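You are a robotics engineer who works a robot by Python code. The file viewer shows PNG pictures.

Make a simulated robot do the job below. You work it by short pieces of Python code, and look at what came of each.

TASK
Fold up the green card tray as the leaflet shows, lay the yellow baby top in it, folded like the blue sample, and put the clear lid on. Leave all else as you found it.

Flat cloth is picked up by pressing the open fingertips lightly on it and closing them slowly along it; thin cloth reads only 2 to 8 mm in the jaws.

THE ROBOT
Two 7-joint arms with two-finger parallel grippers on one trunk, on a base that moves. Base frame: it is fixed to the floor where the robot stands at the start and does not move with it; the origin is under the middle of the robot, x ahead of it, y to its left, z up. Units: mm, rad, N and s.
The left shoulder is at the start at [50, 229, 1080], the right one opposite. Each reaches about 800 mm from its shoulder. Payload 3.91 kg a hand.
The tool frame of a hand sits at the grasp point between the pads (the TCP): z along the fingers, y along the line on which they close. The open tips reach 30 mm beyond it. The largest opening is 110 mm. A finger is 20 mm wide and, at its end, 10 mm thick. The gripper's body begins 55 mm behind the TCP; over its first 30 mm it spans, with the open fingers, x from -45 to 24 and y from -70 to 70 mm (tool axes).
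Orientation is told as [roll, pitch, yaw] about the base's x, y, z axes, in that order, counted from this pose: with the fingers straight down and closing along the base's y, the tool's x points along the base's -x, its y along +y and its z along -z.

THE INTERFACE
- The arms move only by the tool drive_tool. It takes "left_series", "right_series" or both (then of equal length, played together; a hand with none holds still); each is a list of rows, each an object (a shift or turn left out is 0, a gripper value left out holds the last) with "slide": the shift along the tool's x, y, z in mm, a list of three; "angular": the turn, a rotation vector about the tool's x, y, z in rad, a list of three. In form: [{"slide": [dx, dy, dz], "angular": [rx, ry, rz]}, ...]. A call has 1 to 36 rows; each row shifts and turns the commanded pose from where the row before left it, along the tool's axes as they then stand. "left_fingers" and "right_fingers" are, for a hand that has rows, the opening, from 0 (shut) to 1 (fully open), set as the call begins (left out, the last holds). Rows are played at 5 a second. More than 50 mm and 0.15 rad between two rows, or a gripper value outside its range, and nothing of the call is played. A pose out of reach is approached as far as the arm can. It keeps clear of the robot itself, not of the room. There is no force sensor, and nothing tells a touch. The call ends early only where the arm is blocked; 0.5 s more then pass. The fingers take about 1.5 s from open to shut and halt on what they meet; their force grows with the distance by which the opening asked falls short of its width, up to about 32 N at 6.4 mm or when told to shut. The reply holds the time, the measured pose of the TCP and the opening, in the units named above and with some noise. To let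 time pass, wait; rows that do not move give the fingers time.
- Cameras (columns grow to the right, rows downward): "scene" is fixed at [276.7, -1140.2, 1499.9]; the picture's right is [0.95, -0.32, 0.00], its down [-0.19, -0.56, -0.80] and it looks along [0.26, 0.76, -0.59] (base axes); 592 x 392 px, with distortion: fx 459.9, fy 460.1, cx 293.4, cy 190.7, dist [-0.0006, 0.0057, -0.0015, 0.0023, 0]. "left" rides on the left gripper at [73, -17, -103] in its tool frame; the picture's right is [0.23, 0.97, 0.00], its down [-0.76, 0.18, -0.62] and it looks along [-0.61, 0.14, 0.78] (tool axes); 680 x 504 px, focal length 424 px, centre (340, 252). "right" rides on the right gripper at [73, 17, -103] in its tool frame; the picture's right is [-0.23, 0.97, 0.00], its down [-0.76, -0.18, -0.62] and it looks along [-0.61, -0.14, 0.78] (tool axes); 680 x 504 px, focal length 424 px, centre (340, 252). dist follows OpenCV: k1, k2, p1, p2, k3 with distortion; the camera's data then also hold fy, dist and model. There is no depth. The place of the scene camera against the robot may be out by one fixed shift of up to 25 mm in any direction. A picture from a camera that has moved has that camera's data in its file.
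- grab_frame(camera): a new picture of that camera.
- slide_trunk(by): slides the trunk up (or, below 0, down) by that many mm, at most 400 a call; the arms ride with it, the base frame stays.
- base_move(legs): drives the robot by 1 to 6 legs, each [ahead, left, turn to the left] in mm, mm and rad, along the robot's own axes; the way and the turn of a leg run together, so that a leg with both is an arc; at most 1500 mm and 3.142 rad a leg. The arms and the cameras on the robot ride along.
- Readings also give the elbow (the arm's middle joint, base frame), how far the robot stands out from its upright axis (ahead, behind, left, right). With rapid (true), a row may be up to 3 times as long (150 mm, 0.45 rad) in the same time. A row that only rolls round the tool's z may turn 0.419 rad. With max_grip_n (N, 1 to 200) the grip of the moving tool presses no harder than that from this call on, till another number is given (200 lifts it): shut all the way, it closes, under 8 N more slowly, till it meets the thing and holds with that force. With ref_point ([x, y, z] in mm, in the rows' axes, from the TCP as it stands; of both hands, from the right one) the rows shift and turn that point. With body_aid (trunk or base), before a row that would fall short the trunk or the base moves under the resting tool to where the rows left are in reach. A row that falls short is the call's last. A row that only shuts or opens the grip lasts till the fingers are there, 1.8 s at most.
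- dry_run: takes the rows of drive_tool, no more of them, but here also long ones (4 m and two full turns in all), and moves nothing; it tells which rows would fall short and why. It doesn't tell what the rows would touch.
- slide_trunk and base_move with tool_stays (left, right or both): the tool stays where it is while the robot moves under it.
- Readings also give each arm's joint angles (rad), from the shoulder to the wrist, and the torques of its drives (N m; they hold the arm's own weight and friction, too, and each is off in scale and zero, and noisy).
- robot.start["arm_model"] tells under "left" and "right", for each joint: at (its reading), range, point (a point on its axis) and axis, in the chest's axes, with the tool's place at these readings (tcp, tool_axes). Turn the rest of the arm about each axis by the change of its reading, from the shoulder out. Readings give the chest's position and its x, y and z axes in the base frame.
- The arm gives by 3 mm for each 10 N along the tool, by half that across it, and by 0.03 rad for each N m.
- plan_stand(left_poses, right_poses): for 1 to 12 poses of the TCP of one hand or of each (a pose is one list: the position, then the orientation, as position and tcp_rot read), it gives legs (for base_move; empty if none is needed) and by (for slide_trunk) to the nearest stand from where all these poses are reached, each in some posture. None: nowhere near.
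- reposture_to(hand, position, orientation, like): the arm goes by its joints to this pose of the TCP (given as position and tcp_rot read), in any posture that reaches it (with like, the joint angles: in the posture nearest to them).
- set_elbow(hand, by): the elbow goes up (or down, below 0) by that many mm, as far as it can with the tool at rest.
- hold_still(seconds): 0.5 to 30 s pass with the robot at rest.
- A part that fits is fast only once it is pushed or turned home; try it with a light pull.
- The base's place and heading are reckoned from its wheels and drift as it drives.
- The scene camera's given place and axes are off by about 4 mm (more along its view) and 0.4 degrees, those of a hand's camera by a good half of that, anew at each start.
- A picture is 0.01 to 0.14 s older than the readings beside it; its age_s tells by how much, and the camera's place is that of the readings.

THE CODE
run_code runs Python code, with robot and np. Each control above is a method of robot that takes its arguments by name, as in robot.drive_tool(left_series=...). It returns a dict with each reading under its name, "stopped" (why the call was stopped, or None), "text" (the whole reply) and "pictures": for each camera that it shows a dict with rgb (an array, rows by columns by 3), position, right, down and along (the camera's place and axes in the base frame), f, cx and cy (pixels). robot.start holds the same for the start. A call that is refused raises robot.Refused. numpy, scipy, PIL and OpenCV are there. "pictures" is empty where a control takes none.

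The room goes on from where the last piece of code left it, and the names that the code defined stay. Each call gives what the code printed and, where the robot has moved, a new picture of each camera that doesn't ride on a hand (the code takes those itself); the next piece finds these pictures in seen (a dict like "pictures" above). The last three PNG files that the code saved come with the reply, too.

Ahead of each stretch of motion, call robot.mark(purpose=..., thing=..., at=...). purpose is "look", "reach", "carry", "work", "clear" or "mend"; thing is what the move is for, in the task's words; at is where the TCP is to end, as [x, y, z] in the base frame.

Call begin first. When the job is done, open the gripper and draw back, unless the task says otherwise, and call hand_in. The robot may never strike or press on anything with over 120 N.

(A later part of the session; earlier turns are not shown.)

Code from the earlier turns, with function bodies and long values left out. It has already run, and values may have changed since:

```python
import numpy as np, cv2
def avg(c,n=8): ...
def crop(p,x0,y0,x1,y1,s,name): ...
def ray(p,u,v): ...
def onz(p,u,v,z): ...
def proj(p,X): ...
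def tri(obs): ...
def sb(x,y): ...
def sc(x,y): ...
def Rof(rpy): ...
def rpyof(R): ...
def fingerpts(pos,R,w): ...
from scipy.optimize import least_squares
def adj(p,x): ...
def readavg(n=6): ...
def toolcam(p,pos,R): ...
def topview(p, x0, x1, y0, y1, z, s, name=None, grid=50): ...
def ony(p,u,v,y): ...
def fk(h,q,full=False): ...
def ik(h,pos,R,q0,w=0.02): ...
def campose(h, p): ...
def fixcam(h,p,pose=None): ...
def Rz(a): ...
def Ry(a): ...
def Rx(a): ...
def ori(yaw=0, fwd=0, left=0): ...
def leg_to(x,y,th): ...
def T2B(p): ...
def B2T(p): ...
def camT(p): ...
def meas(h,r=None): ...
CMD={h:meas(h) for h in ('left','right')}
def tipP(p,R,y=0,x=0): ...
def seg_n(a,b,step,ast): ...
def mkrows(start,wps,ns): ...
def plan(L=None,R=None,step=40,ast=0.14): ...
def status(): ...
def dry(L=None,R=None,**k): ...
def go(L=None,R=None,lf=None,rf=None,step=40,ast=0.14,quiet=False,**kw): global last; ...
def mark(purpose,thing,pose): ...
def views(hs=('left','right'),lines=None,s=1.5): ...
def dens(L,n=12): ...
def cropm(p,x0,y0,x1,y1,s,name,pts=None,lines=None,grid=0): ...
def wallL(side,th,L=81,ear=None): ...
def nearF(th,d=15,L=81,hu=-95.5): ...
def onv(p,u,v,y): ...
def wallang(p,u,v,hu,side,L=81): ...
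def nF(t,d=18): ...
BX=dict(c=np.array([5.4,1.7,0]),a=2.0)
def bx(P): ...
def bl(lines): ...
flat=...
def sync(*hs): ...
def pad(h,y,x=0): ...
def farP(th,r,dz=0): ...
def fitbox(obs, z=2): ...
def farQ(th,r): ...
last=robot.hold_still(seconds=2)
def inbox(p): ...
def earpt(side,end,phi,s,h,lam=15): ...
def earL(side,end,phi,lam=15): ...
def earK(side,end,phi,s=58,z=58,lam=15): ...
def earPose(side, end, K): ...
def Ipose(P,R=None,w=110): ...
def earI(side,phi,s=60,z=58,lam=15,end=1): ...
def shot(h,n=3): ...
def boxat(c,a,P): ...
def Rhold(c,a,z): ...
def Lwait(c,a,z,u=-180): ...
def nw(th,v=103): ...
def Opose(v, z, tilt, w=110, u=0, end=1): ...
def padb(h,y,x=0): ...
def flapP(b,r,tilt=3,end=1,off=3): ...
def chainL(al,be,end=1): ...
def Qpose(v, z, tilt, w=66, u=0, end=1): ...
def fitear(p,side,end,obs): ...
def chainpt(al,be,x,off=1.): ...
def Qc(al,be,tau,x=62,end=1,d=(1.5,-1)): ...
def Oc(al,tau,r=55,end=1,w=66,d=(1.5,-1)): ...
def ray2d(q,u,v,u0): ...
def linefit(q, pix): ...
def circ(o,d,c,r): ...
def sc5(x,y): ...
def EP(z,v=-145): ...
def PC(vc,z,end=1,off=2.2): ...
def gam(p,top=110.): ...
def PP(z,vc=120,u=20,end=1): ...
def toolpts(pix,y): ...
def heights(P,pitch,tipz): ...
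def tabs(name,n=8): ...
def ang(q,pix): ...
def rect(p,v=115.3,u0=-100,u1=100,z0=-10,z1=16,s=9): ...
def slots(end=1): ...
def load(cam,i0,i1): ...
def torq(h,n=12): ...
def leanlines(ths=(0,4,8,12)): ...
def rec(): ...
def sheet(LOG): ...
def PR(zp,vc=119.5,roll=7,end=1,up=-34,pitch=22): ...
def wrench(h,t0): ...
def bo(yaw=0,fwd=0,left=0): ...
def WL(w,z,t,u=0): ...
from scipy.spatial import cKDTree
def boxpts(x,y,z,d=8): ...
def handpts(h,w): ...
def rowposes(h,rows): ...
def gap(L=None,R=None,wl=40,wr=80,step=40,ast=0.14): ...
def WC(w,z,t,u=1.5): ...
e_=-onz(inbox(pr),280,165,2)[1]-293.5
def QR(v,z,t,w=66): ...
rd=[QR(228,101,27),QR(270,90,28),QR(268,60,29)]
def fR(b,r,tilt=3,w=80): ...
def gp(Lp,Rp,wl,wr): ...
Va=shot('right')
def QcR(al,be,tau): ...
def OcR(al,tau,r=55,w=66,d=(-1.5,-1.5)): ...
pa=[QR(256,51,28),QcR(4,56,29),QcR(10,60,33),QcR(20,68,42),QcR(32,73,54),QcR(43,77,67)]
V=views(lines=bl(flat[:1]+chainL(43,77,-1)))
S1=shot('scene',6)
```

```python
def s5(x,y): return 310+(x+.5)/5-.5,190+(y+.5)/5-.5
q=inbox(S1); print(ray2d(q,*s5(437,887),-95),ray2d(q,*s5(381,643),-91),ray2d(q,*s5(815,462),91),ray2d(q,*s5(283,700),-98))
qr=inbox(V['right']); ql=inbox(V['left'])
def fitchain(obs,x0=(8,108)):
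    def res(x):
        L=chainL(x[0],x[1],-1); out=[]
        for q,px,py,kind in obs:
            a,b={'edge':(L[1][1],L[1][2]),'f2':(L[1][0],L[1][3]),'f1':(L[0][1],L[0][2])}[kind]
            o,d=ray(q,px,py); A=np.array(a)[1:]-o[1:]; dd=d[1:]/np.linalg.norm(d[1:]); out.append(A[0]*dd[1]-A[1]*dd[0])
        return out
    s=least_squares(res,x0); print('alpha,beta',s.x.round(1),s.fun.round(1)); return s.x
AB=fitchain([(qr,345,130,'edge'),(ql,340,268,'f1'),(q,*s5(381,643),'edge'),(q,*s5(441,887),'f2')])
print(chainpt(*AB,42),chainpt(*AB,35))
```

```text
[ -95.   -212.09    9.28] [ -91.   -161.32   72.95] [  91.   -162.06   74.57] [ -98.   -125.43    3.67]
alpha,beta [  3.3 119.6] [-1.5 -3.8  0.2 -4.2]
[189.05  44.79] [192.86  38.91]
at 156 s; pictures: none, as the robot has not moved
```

```python
def FP(al,be,tau,x=42,w=20,d=(-3.5,-1.2)):
    P=chainpt(al,be,x)+d; return Opose(P[0],P[1],tau,w=w,u=3,end=-1)
pa=[FP(12,115,65,w=42),FP(20,110,62),FP(30,103,56),FP(39,97,51),FP(46,92,48)]
print(gap(None,pa,30,20,step=12))
mark('work','right end wall of the green card tray',pa[-1])
go(R=pa,rf=20,step=12,ast=0.07)
print(padb('right',-10),padb('right',20))
V=views(lines=bl(flat[:1]+chainL(46,92,-1)))
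S1=shot('scene',6); cropm(S1,310,190,560,392,5,'c.png',lines=bl(chainL(46,92,-1)),grid=20)
```

```text
[47, 45, 40, 35, 31, 28, 25, 23]
8 rows t 157.6
left tip [  4.9 -86.6   7.8] err [-2.  -1.4 11.5] rot [-0. -0. -0.] w 29.9 q [ 1.07  0.24 -1.65  1.31  1.48 -0.8  -0.66]
right tip [   5.  -104.6   99.6] err [-2.3  0.3 -0.7] rot [-0.01  0.   -0.  ] w 20.3 q [ 0.69  0.87 -1.01  1.73  1.72 -0.95  0.55]
[   0.7 -149.1   92.2] [   0.8 -128.9  114.4]
at 158 s; pictures: scene, a.png, b.png, c.png
```

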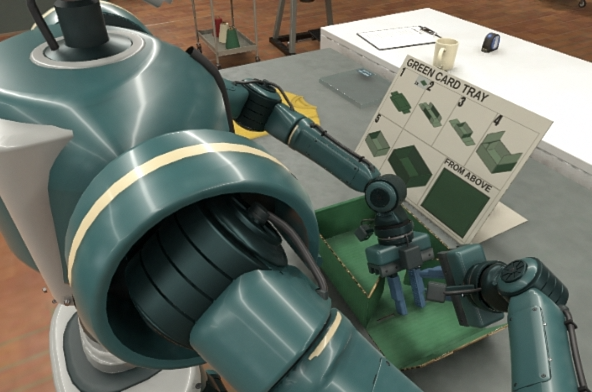

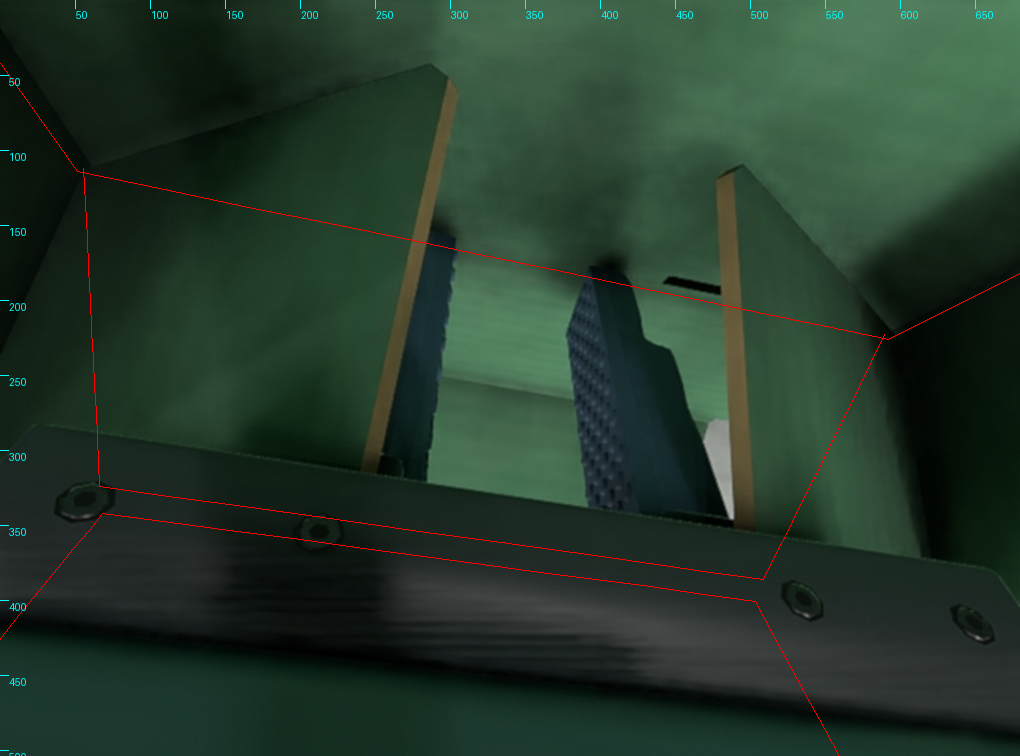

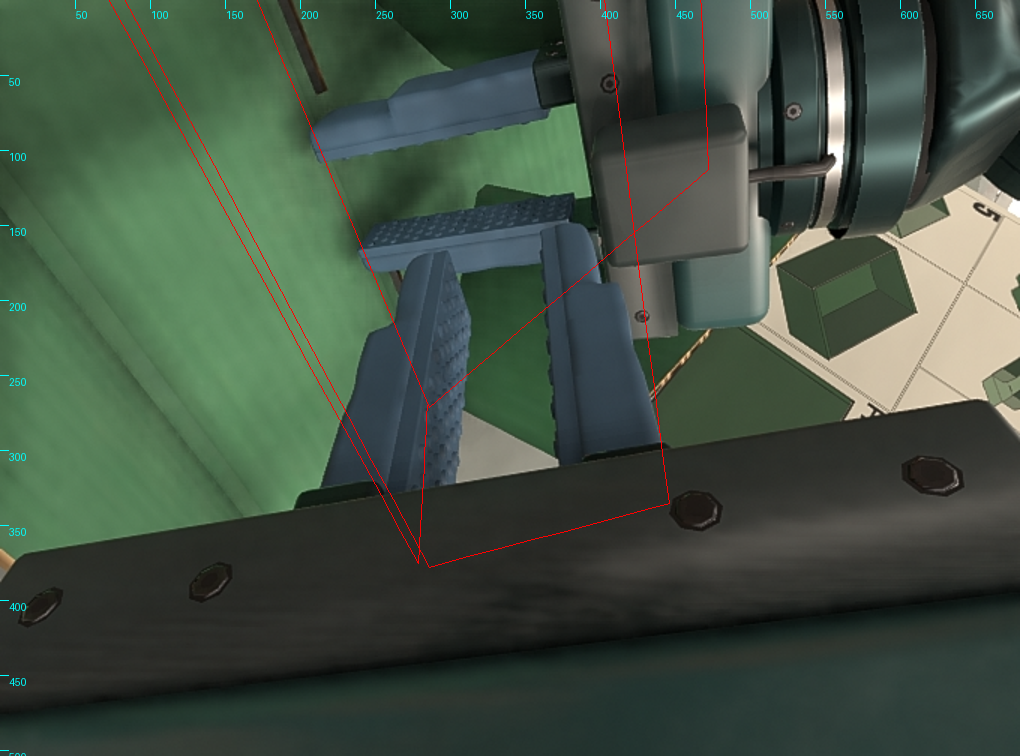

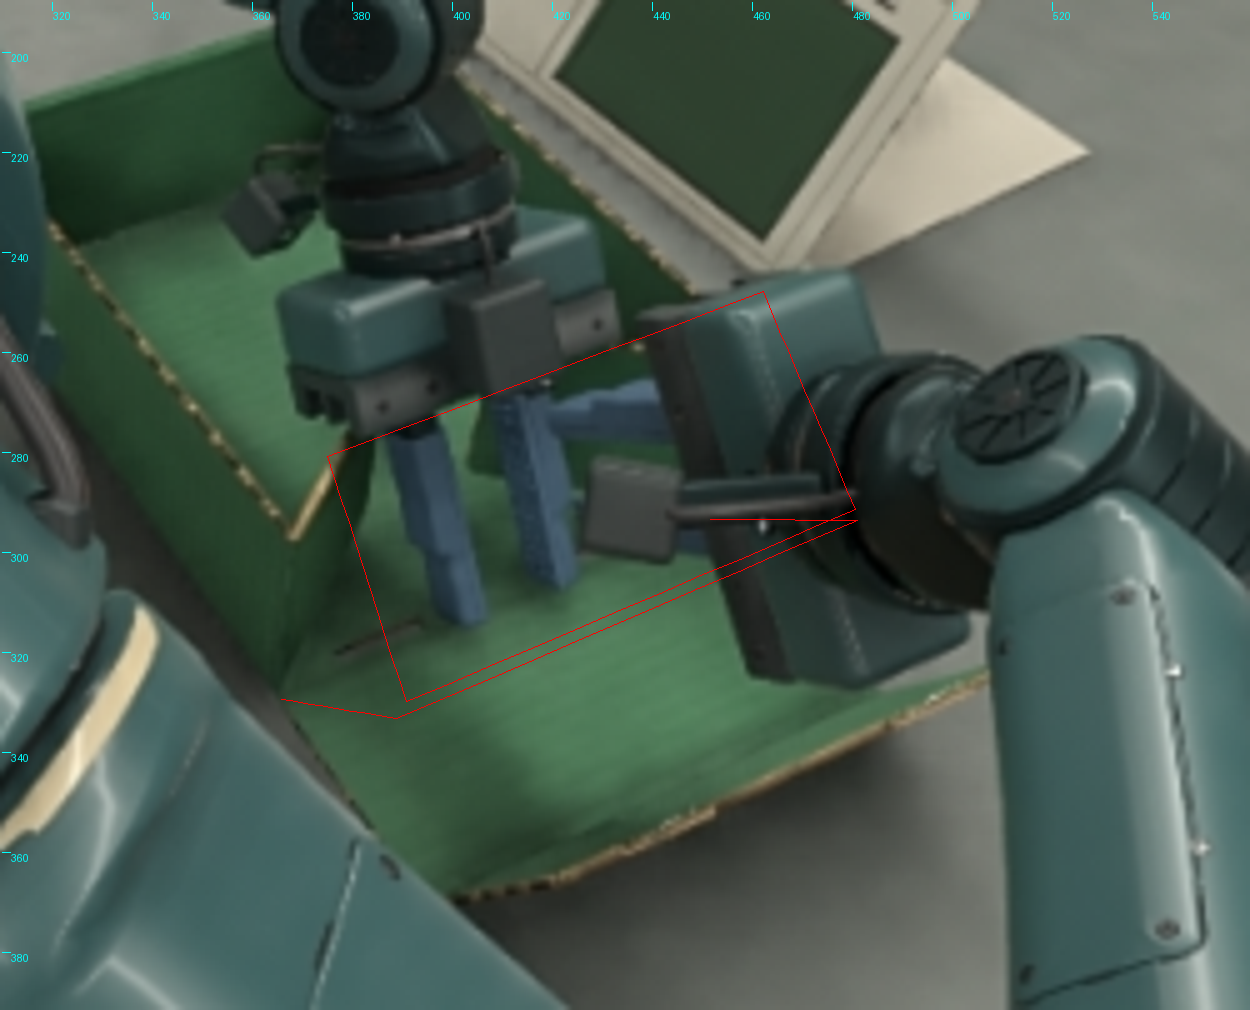

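```python
q=inbox(S1); qr=inbox(V['right']); ql=inbox(V['left'])
AB=fitchain([(qr,3,240,'edge'),(ql,340,256,'f2'),(q,*s5(770,787),'edge'),(q,*s5(470,899),'edge'),(qr,70,250,'f2')],x0=(0,58))
print(chainpt(*AB,83.9,0),chainpt(*AB,55,0))
cropm(V['right'],0,100,200,360,4,'a.png',lines=bl(chainL(*AB,-1)),grid=20)
```

```text
alpha,beta [-6.5 72.5] [ 14.4  -5.9 -10.1  -2.9  -2.8]
[244.26  68.49] [232.53  42.08]
at 158 s; pictures: a.png
```

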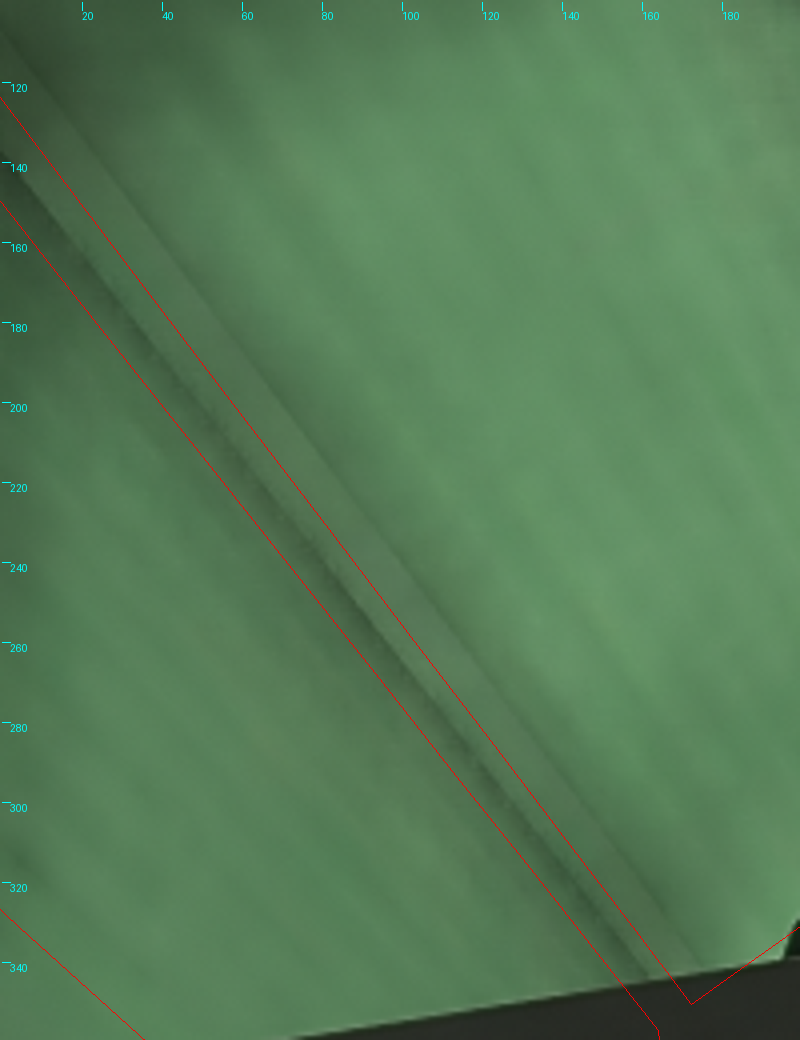

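```python
AB=fitchain([(qr,5,360,'edge'),(ql,340,256,'f2'),(qr,83,240,'f2'),(qr,96,240,'f1')],x0=(0,58))
for px in (s5(770,787),s5(470,899),s5(985,683)):
    o,d=ray(q,*px); print(circ(o[1:]*[-1,1],d[1:]*[-1,1]/np.linalg.norm(d[1:]),np.array([212,4.]),80.5))
print(chainpt(*AB,83.9,0),chainpt(*AB,55,0))
```

```text
alpha,beta [-2.  65.2] [-0.1  0.5  3.6  2.4]
(array([256.52,  71.07]), array([191.77, -73.92]))
(array([250.31,  74.8 ]), array([183.23, -71.18]))
(array([256.  ,  71.41]), array([191.02, -73.72]))
[248.23  73.45] [235.23  47.64]
at 158 s; pictures: none, as the robot has not moved
```

```python
def TP(w,z,t): return tipP(bx([3,-w,z]),bo(0,0,t))
def GP(al,be,x=56,d=(-1.5,-0.5)):
    P=chainpt(al,be,x,0)+d; return TP(P[0],P[1],90-al-be)
mark('mend','right end flap of the green card tray',GP(0,60))
go(R=[TP(185,128,41),TP(240,122,33),TP(262,98,30),GP(0,60,80),GP(0,60)],rf=36,step=35,quiet=True)
go(R=[GP(0,60)]*3,rf=0,max_grip_n=14)
Va=shot('right'); cropm(Va,0,0,680,504,1.5,'c.png',lines=bl(chainL(0,60,-1)),grid=50)
T0R=np.array(last['right_joint torques'])
pa=[GP(6,59),GP(14,58),GP(24,57),GP(35,56)]
print(gap(None,pa,30,2,step=16))
mark('work','right end wall of the green card tray',pa[-1])
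go(R=pa,step=16); print(wrench('right',T0R))
V=views(lines=bl(flat[:1]+chainL(35,56,-1)))
```

```text
3 rows t 162.0
left tip [  5.  -86.8   7.8] err [-1.9 -1.5 11.5] rot [-0. -0. -0.] w 29.9 q [ 1.07  0.24 -1.65  1.31  1.48 -0.8  -0.66]
right tip [  -1.5 -201.4   49.3] err [-2.6 -2.1  0. ] rot [-0.01 -0.   -0.  ] w 2.5 q [ 0.71  0.97 -1.06  1.7   1.52 -1.08  0.58]
[109, 103, 97, 89, 79, 66, 52]
7 rows t 163.8
left tip [  6.1 -88.    8.2] err [-1.  -2.8 11.9] rot [-0. -0.  0.] w 29.9 q [ 1.06  0.24 -1.65  1.31  1.48 -0.79 -0.66]
right tip [   2.2 -156.5  107.5] err [-1.9 -2.1  0.7] rot [-0.01 -0.    0.  ] w 2.6 q [ 1.05  0.66 -1.27  1.8   1.16 -1.65  1.13]
[-6.5 -9.6  0.7]
at 164 s; pictures: scene, c.png, a.png, b.png
```

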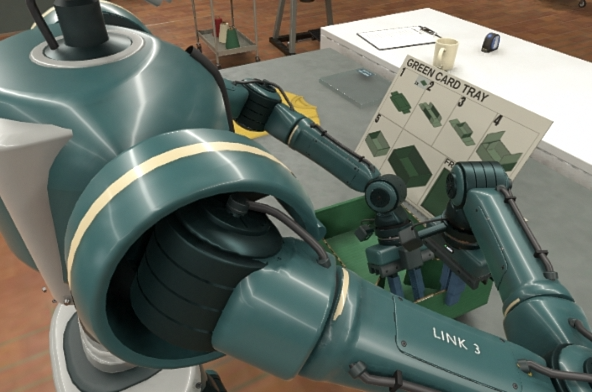

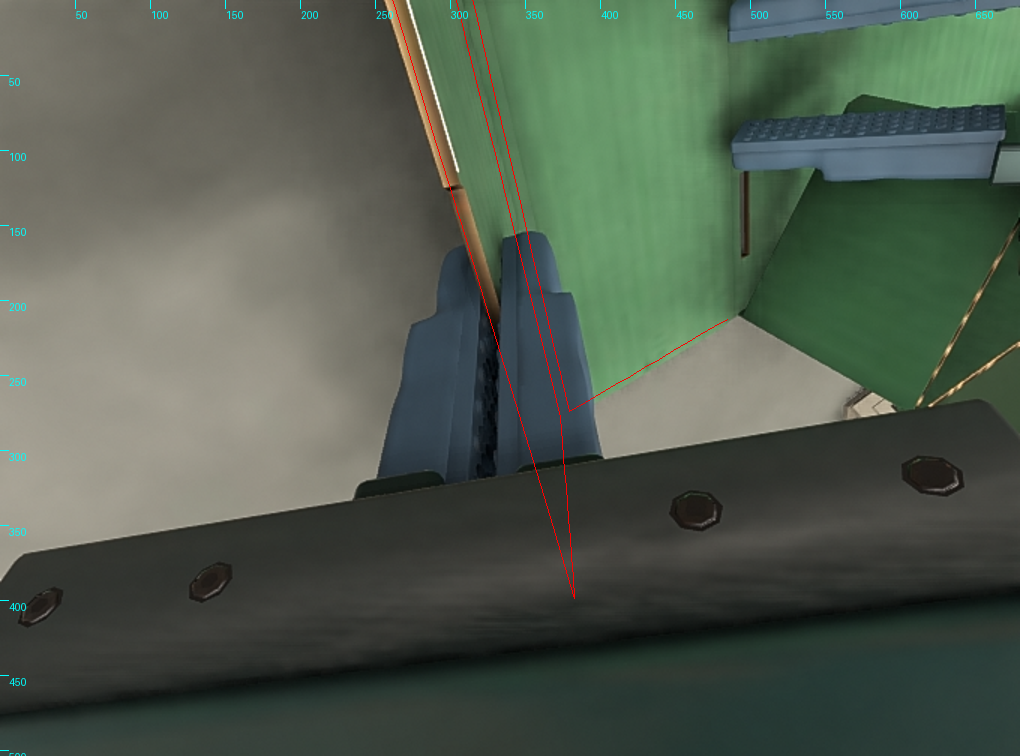

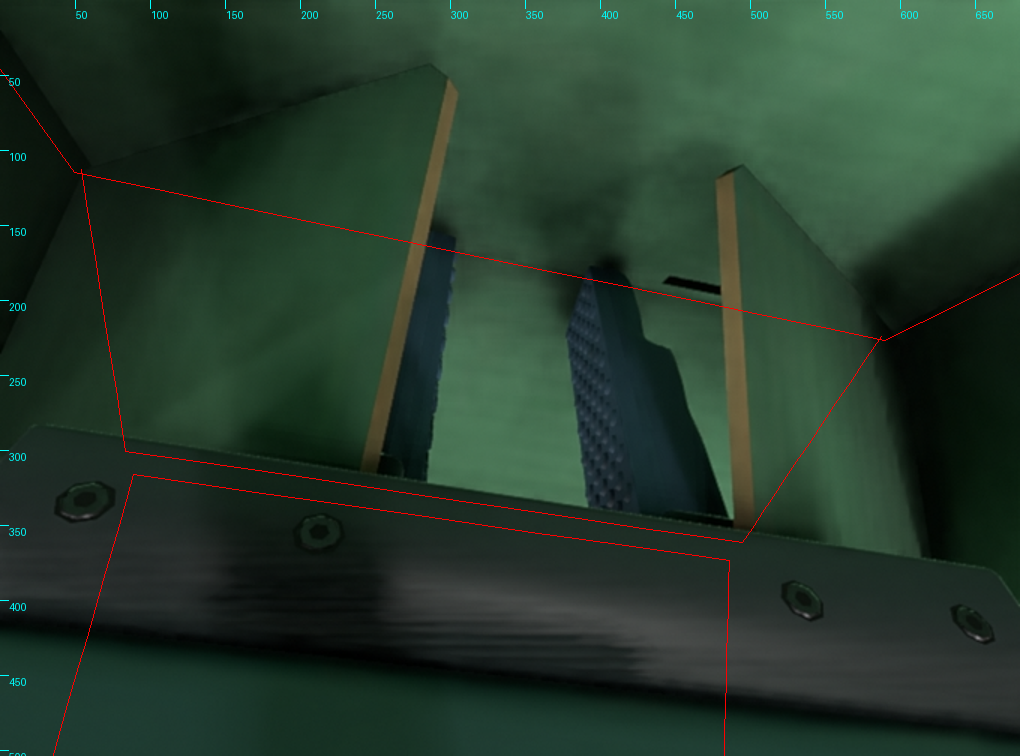

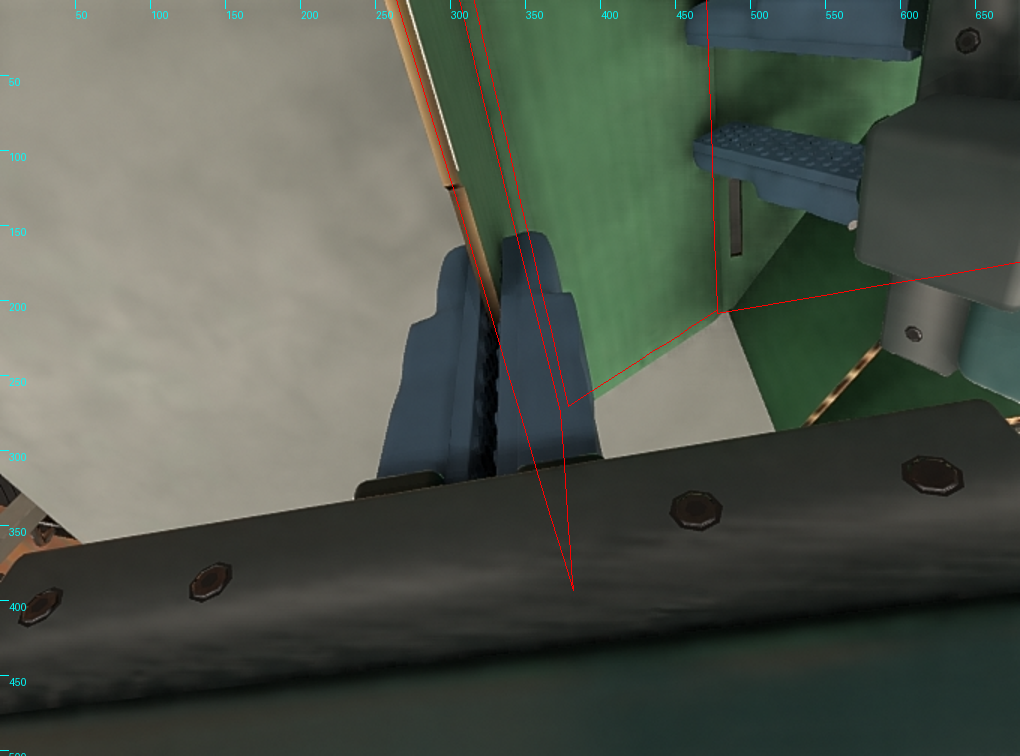

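```python
mark('work','floor of the green card tray',WC(-40,-4,5))
go(L=[WC(114,2,32),WC(108,8,32),WC(78,9,30),WC(45,11,22)],lf=8,step=25,quiet=True)
go(L=[WC(8,12,13),WC(-32,10,6),WC(-40,5,5),WC(-40,-4,5)],lf=60,step=30)
V=views(lines=bl(flat[:1]+chainL(35,56,-1)+[earL(1,-1,85,3),earL(-1,-1,85,3)]))
```

```text
6 rows t 166.9
left tip [16.2 63.3  7.8] err [-1.  -4.  10.9] rot [-0. -0.  0.] w 60.5 q [ 1.26  0.4  -1.83  1.48  1.35 -1.1  -0.48]
right tip [   4.1 -152.7  104.9] err [ 0.   1.2 -1.9] rot [ 0.01 -0.    0.  ] w 2.6 q [ 1.04  0.66 -1.26  1.8   1.16 -1.64  1.13]
at 167 s; pictures: scene, a.png, b.png
```

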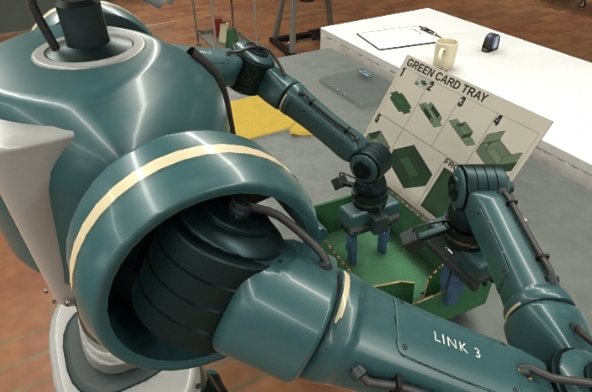

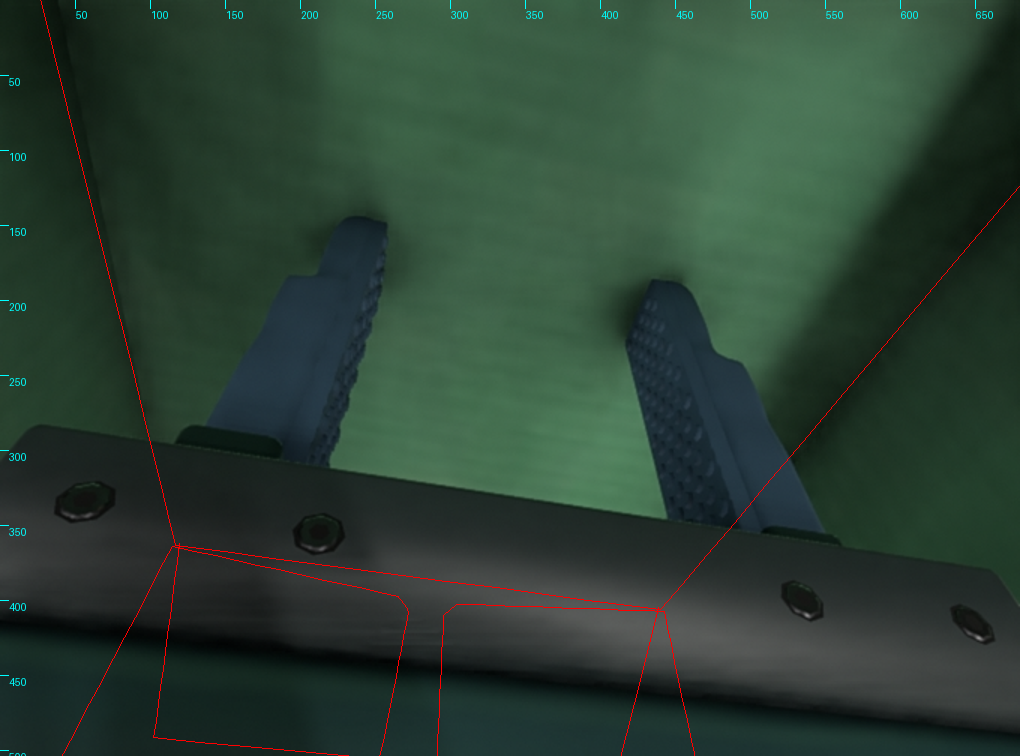

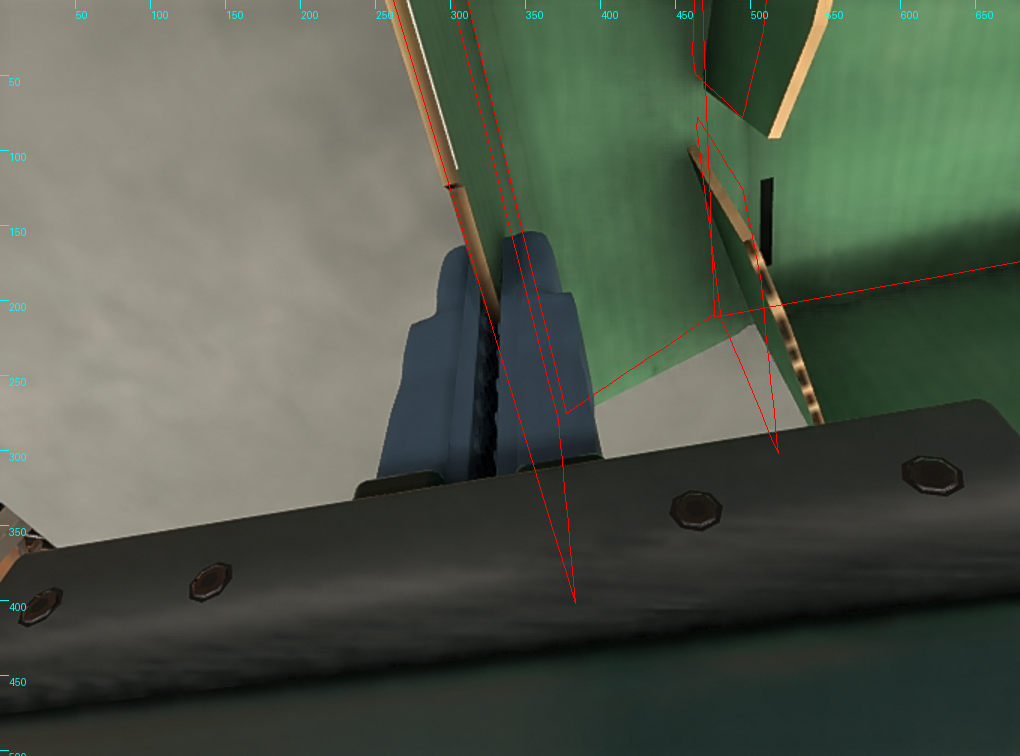

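```python
qr=inbox(V['right'])
def wz(P): return np.array([-P[1],P[2]])
tipn=wz(padb('right',0)); p_,R_=meas('right'); zax=wz(Rz(BX['a']).T@R_[:,2])
g=np.degrees(np.arctan2(-zax[1],-zax[0])); F2=tipn+zax*(56-3.4); F1=F2-6.7*np.array([np.cos(np.radians(g-28)),np.sin(np.radians(g-28))])
print('tip',tipn,'gamma',g,'F1',F1)
for px in ((503,215),(498,215)):
    o,d=ray(qr,*px); d2=wz(d); print(circ(wz(o),d2/np.linalg.norm(d2),F1,83.3))
print(onz(qr,511,118,10),onz(qr,510,177,10),padb('left',0,10),wrench('right',T0R))
S1=shot('scene',8); cropm(S1,310,190,510,350,6,'c.png',lines=bl(flat[:1]),grid=20)
```

```text
tip [190.4 104.9] gamma 90.57285071719846 F1 [187.84  46.36]
(array([137.82, 112.97]), array([110.02,  16.63]))
(array([139.92, 114.49]), array([111.83,  12.28]))
[  35.08 -104.33   10.  ] [  71.99 -104.25   10.  ] [ 0.8 35.9  6.9] [-3.  -1.9 -4.1]
at 167 s; pictures: c.png
```

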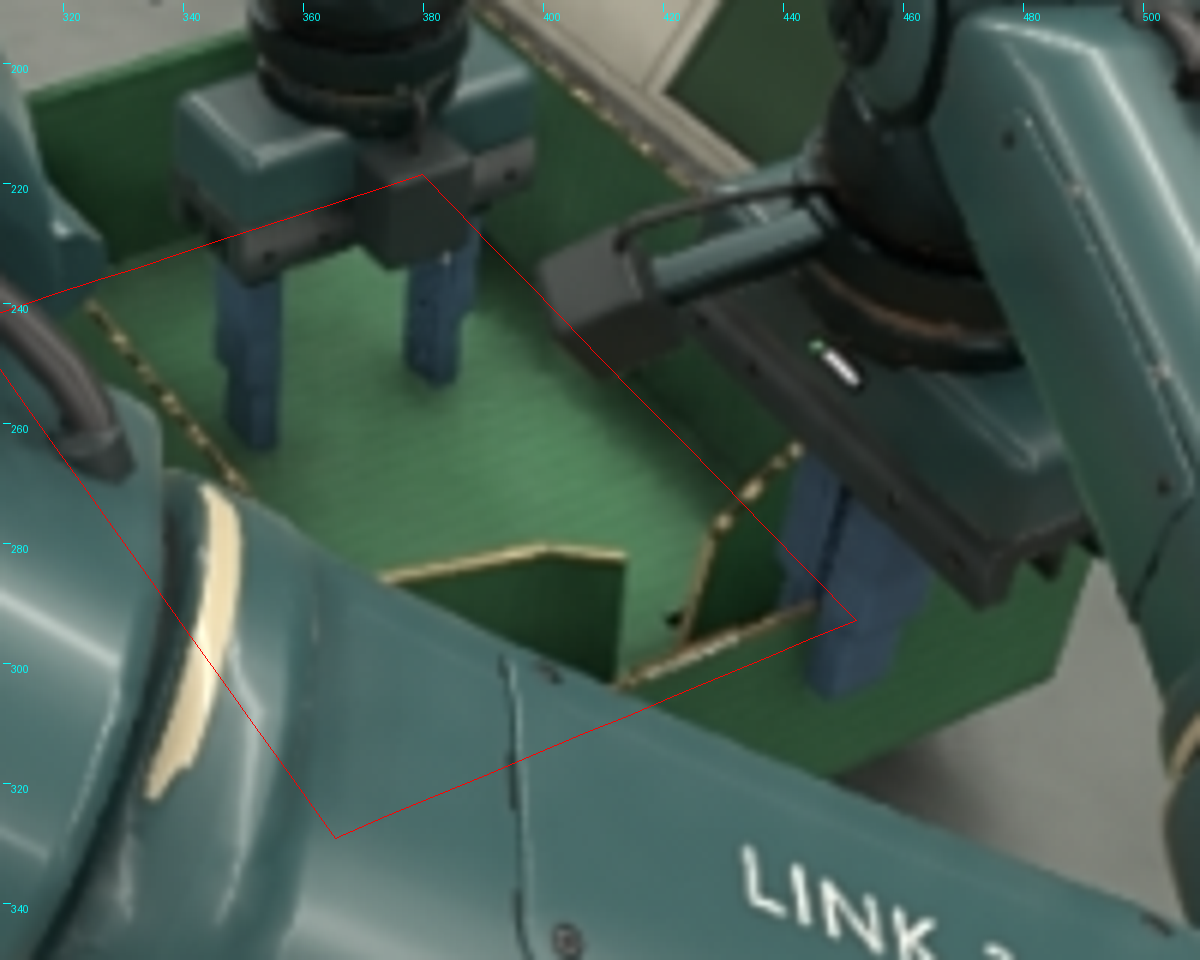

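```python
BX['c']=bx([1.5,12,0])
def GP(al,be,x=56,d=(-1.0,-0.5)):
    P=chainpt(al,be,x,0)+d; return TP(P[0],P[1],90-al-be)
mark('work','right end wall of the green card tray',GP(65,40))
go(R=[GP(29,60),GP(34,58)],step=4); print(wrench('right',T0R),padb('left',0,10))
Va=shot('right'); cropm(Va,300,0,680,330,3,'a.png',lines=bl(flat[:1]+chainL(34,58,-1)+[earL(1,-1,80,3),earL(-1,-1,80,3)]),grid=20)
```

```text
6 rows t 168.4
left tip [16.9 66.2  5.8] err [-0.3 -1.2  8.9] rot [ 0. -0. -0.] w 60.5 q [ 1.26  0.39 -1.83  1.48  1.34 -1.1  -0.48]
right tip [   5.6 -146.5  104.4] err [-0.7 -3.2 -1.2] rot [-0.02 -0.   -0.  ] w 2.6 q [ 1.05  0.62 -1.28  1.78  1.14 -1.68  1.15]
[ -6.4 -17.2  -1.9] [-0.1 26.9  5. ]
at 168 s; pictures: scene, a.png
```

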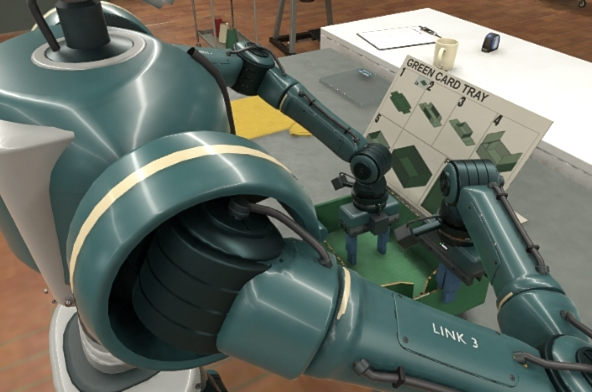

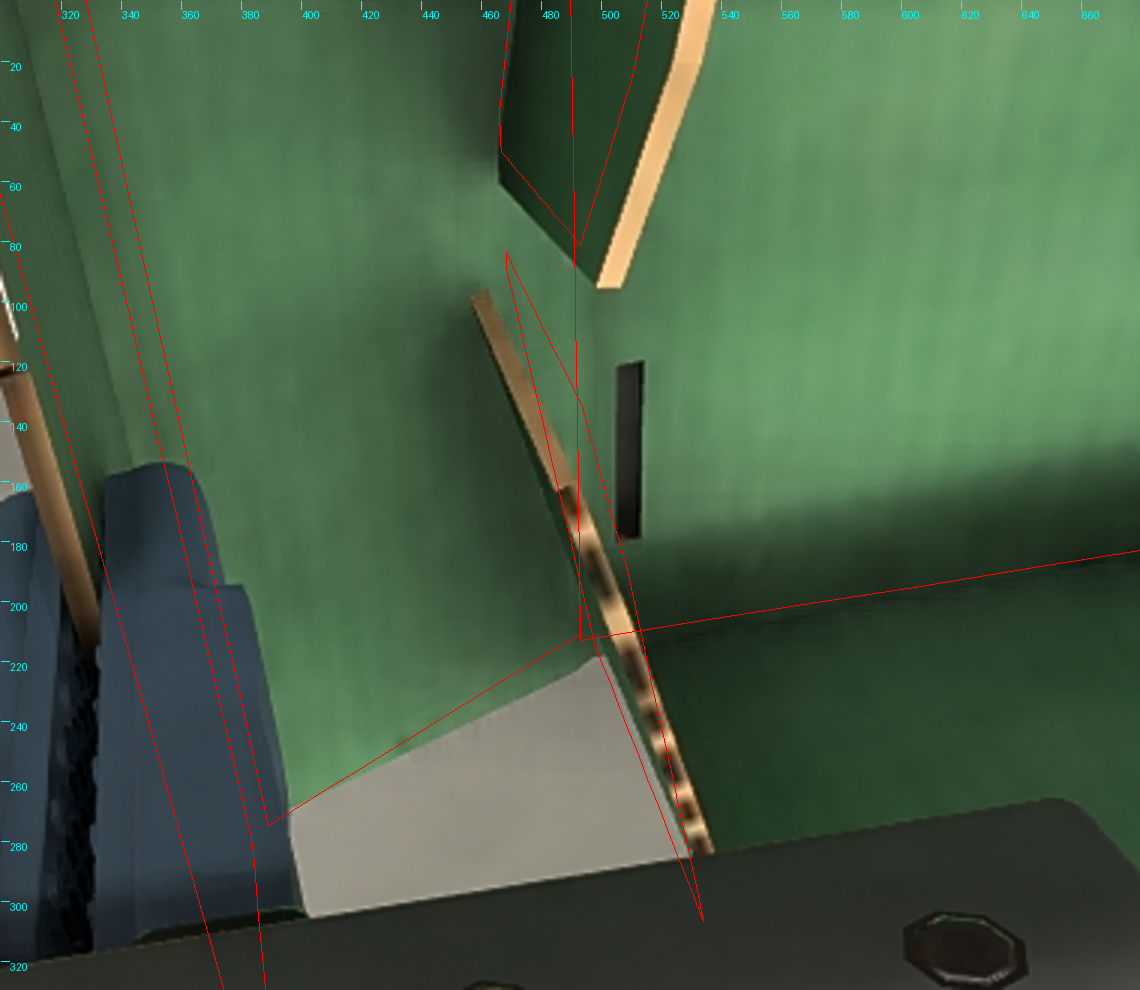

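```python
def crease(pic,px):
    qr=inbox(pic); tipn=wz(padb('right',0)); p_,R_=meas('right'); zax=wz(Rz(BX['a']).T@R_[:,2])
    g=np.degrees(np.arctan2(-zax[1],-zax[0])); F2=tipn+zax*(56-3.4); F1=F2-6.7*np.array([np.cos(np.radians(g-28)),np.sin(np.radians(g-28))])
    o,d=ray(qr,*px); d2=wz(d); C=circ(wz(o),d2/np.linalg.norm(d2),F1,83.3)[1]
    print('gamma',round(g,1),'F1',F1.round(1),'crease',C.round(1),'wall',np.degrees(np.arctan2(*(F1-C)[::-1])).round(1)); return F1,C
crease(Va,(497,217)); print(last['text'])
S1=shot('scene',8); cropm(S1,290,170,510,350,6,'c.png',lines=bl(flat[:1]),grid=20)
```

```text
gamma 93.0 F1 [196.1  45.8] crease [121.9   7.9] wall 27.0
t: 168.4
left_position: [662.2, -517.3, 855.7]
left_tcp_rot: [0.003, -0.086, -1.468]
left_grip_width: 60.5
left_joint angles: [1.262, 0.394, -1.829, 1.478, 1.344, -1.103, -0.483]
left_joint torques: [9.02, 0.75, 1.98, -2.69, -0.38, 0.69, -0.13]
left_elbow: [496.8, -279.5, 1162.0]
right_position: [687.2, -729.8, 954.4]
right_tcp_rot: [-0.053, -0.003, 0.102]
right_grip_width: 2.6
right_joint angles: [1.054, 0.618, -1.281, 1.775, 1.138, -1.677, 1.154]
right_joint torques: [13.24, -2.11, 5.35, 4.79, 0.64, 0.75, 0.03]
right_elbow: [575.5, -1000.5, 1132.2]
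right joints allow a turn about the tool's z of: [2.094, -4.189]
trunk travel left (down, up): [-479.0, 24.0]
robot x, y, heading: [230.7, -665.5, 0.177]
stands out: [509.0, 295.0, 398.0, 460.0]
chest position: [229.5, -664.4, 1258.2]
chest axes: [[0.9849, 0.1733, 0.0011], [-0.1733, 0.9849, 0.0006], [-0.0009, -0.0008, 1.0]]
at 168 s; pictures: c.png
```

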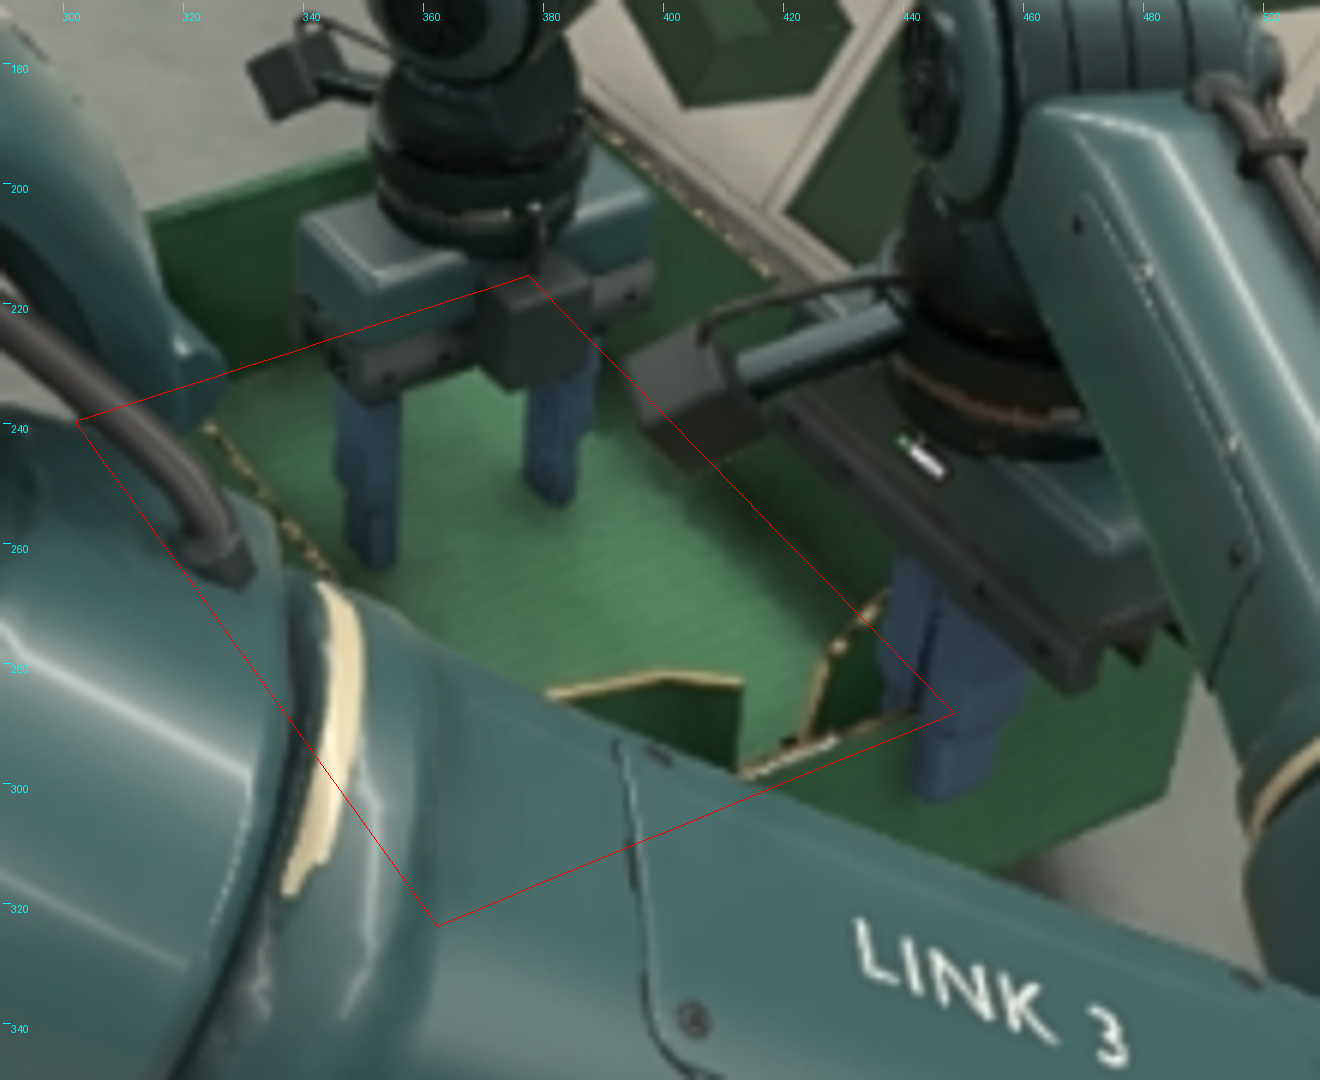

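```python
BX['c']=bx([1,1,0])
R1=[GP(24,58),GP(20,46),GP(19,35)]
L1=[WL(-20,45,5,1),WL(40,95,5,1),WL(135,102,5,1),WL(166,88,5,1),WL(167,40,5,1),WL(140,22,5,1),WL(110,9,6,1),WL(108,5,6,1),WL(108,-3,6,1)]
R2=[GP(30,28),GP(42,20),GP(53,12),GP(62,6)]
L2=[WL(108,10,6,1),WL(114,35,11,1),WL(116,62,15,1),WL(108,88,16,1),WL(60,92,14,1),WL(5,50,8,1),WL(-28,10,5,1),WL(-30,-3,5,1)]
R3=[GP(72,6),GP(81,7),GP(88,8)]
sv=dict(CMD)
print(gap(None,R1,60,3)); CMD['right']=R1[-1]
print(gap(L1,None,24,3,step=25)); CMD['left']=L1[-1]
print(gap(None,R2,24,3,step=20)); CMD['right']=R2[-1]
print(gap(L2,None,24,3,step=25)); CMD['left']=L2[-1]
print(gap(None,R3,60,3,step=20))
CMD.update(sv)
dry(R=R1+R2)
```

```text
[120, 136, 159, 182, 198, 207]
[210, 213, 197, 182, 168, 152, 129, 105, 81, 58, 42, 27, 26, 27, 42, 56, 70, 83, 84, 84]
[78, 74, 66, 57, 47, 38, 19]
[18, 25, 28, 30, 31, 33, 53, 74, 90, 106, 121, 131, 140, 149, 152]
[132, 111, 91, 72, 57, 41]
10 rows
every row is in reach
at 168 s; pictures: scene
```

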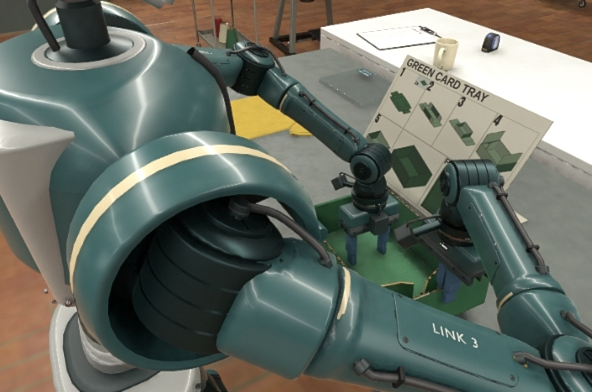

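```python
mark('mend','right ears of the green card tray',L1[-1])
go(R=R1,step=30,quiet=True); print(padb('left',0,10),wrench('right',T0R))
go(L=L1[:4],lf=24,step=40)
V=views(lines=bl(flat[:1]+chainL(19,35,-1)+[earL(1,-1,76,3),earL(-1,-1,78,3)]))
```

```text
[-1.4 25.9  2.7] [ 4.7  5.3 -3.2]
8 rows t 172.6
left tip [   7.2 -115.6   90.7] err [ 0.1 -0.3  2.7] rot [ 0. -0. -0.] w 23.9 q [ 1.37 -0.1  -1.74  1.19  1.46 -1.28 -0.33]
right tip [   3.8 -188.5   73.5] err [-0.6 -2.  -0.6] rot [-0. -0.  0.] w 2.3 q [ 0.7   0.98 -1.02  1.71  1.64 -1.06  0.52]
at 173 s; pictures: scene, a.png, b.png
```

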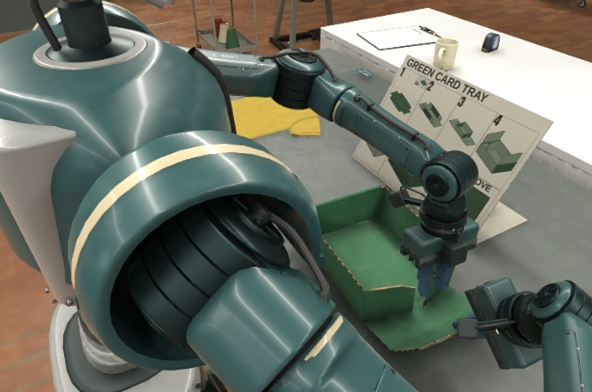

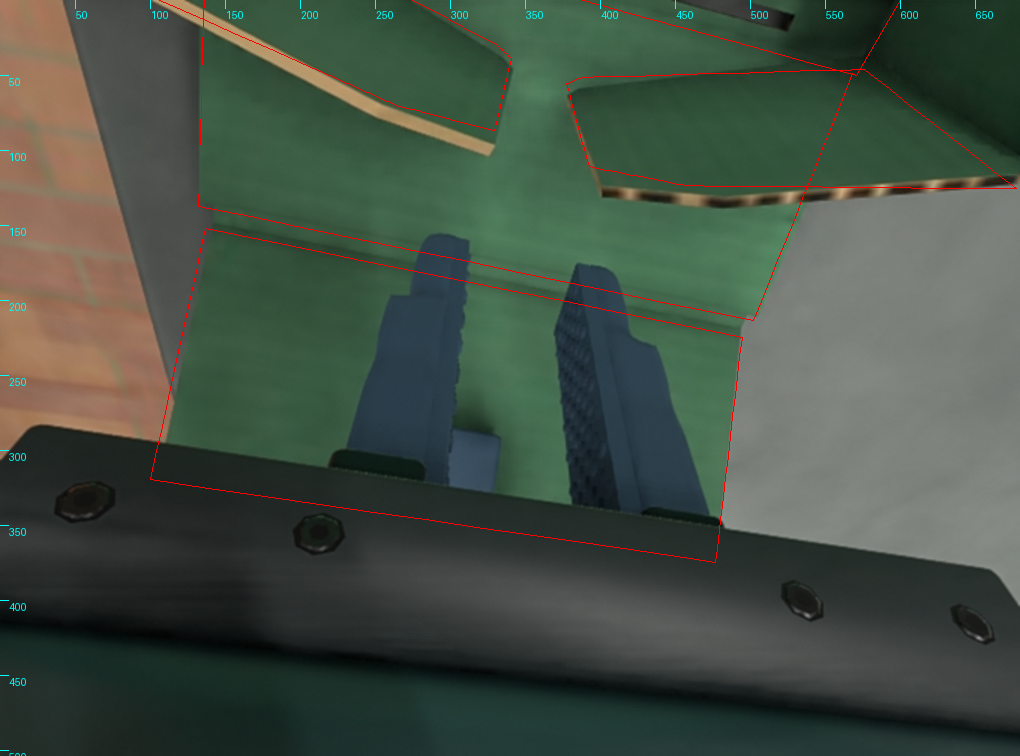

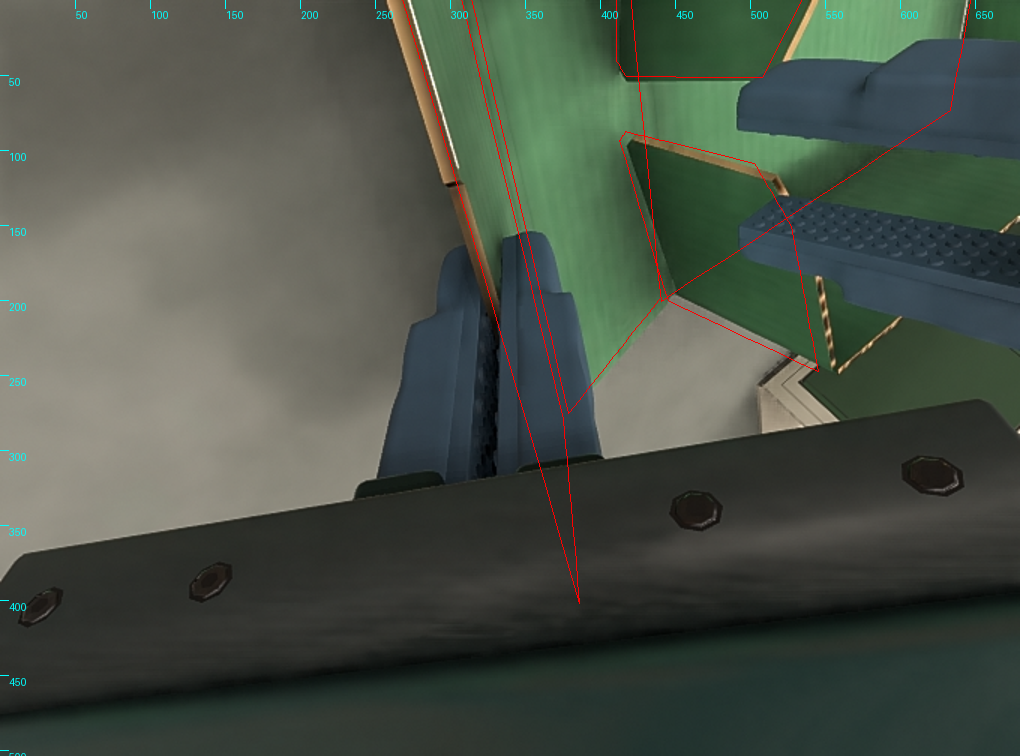

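```python
go(L=[WL(167,40,5,1),WL(140,22,5,1),WL(110,9,6,1),WL(107,5,6,1),WL(107,-4,6,1)],step=22)
print(padb('left',0,10),padb('left',0,-10))
Va=shot('right'); crease(Va,(449,196)); cropm(Va,300,0,680,330,3,'c.png',lines=bl(flat[:1]),grid=20)
pl=shot('left'); cropm(pl,0,0,680,504,1.5,'a.png',lines=bl(flat[:1]+chainL(19,35,-1)),grid=50)
```

```text
9 rows t 174.6
left tip [  8.5 -57.9   4.2] err [-2.6 -1.3  8.2] rot [-0.   -0.01  0.  ] w 23.8 q [ 1.23  0.04 -1.82  1.22  1.36 -1.12 -0.4 ]
right tip [   2.9 -186.    73.3] err [-1.5  0.5 -0.8] rot [-0. -0. -0.] w 2.3 q [ 0.7   0.98 -1.02  1.71  1.64 -1.06  0.52]
[ -1.3 -98.6   3.1] [  -1.3 -118.5    5.2]
gamma 54.1 F1 [199.8  27.8] crease [118.4  10.1] wall 12.2
at 175 s; pictures: scene, c.png, a.png
```

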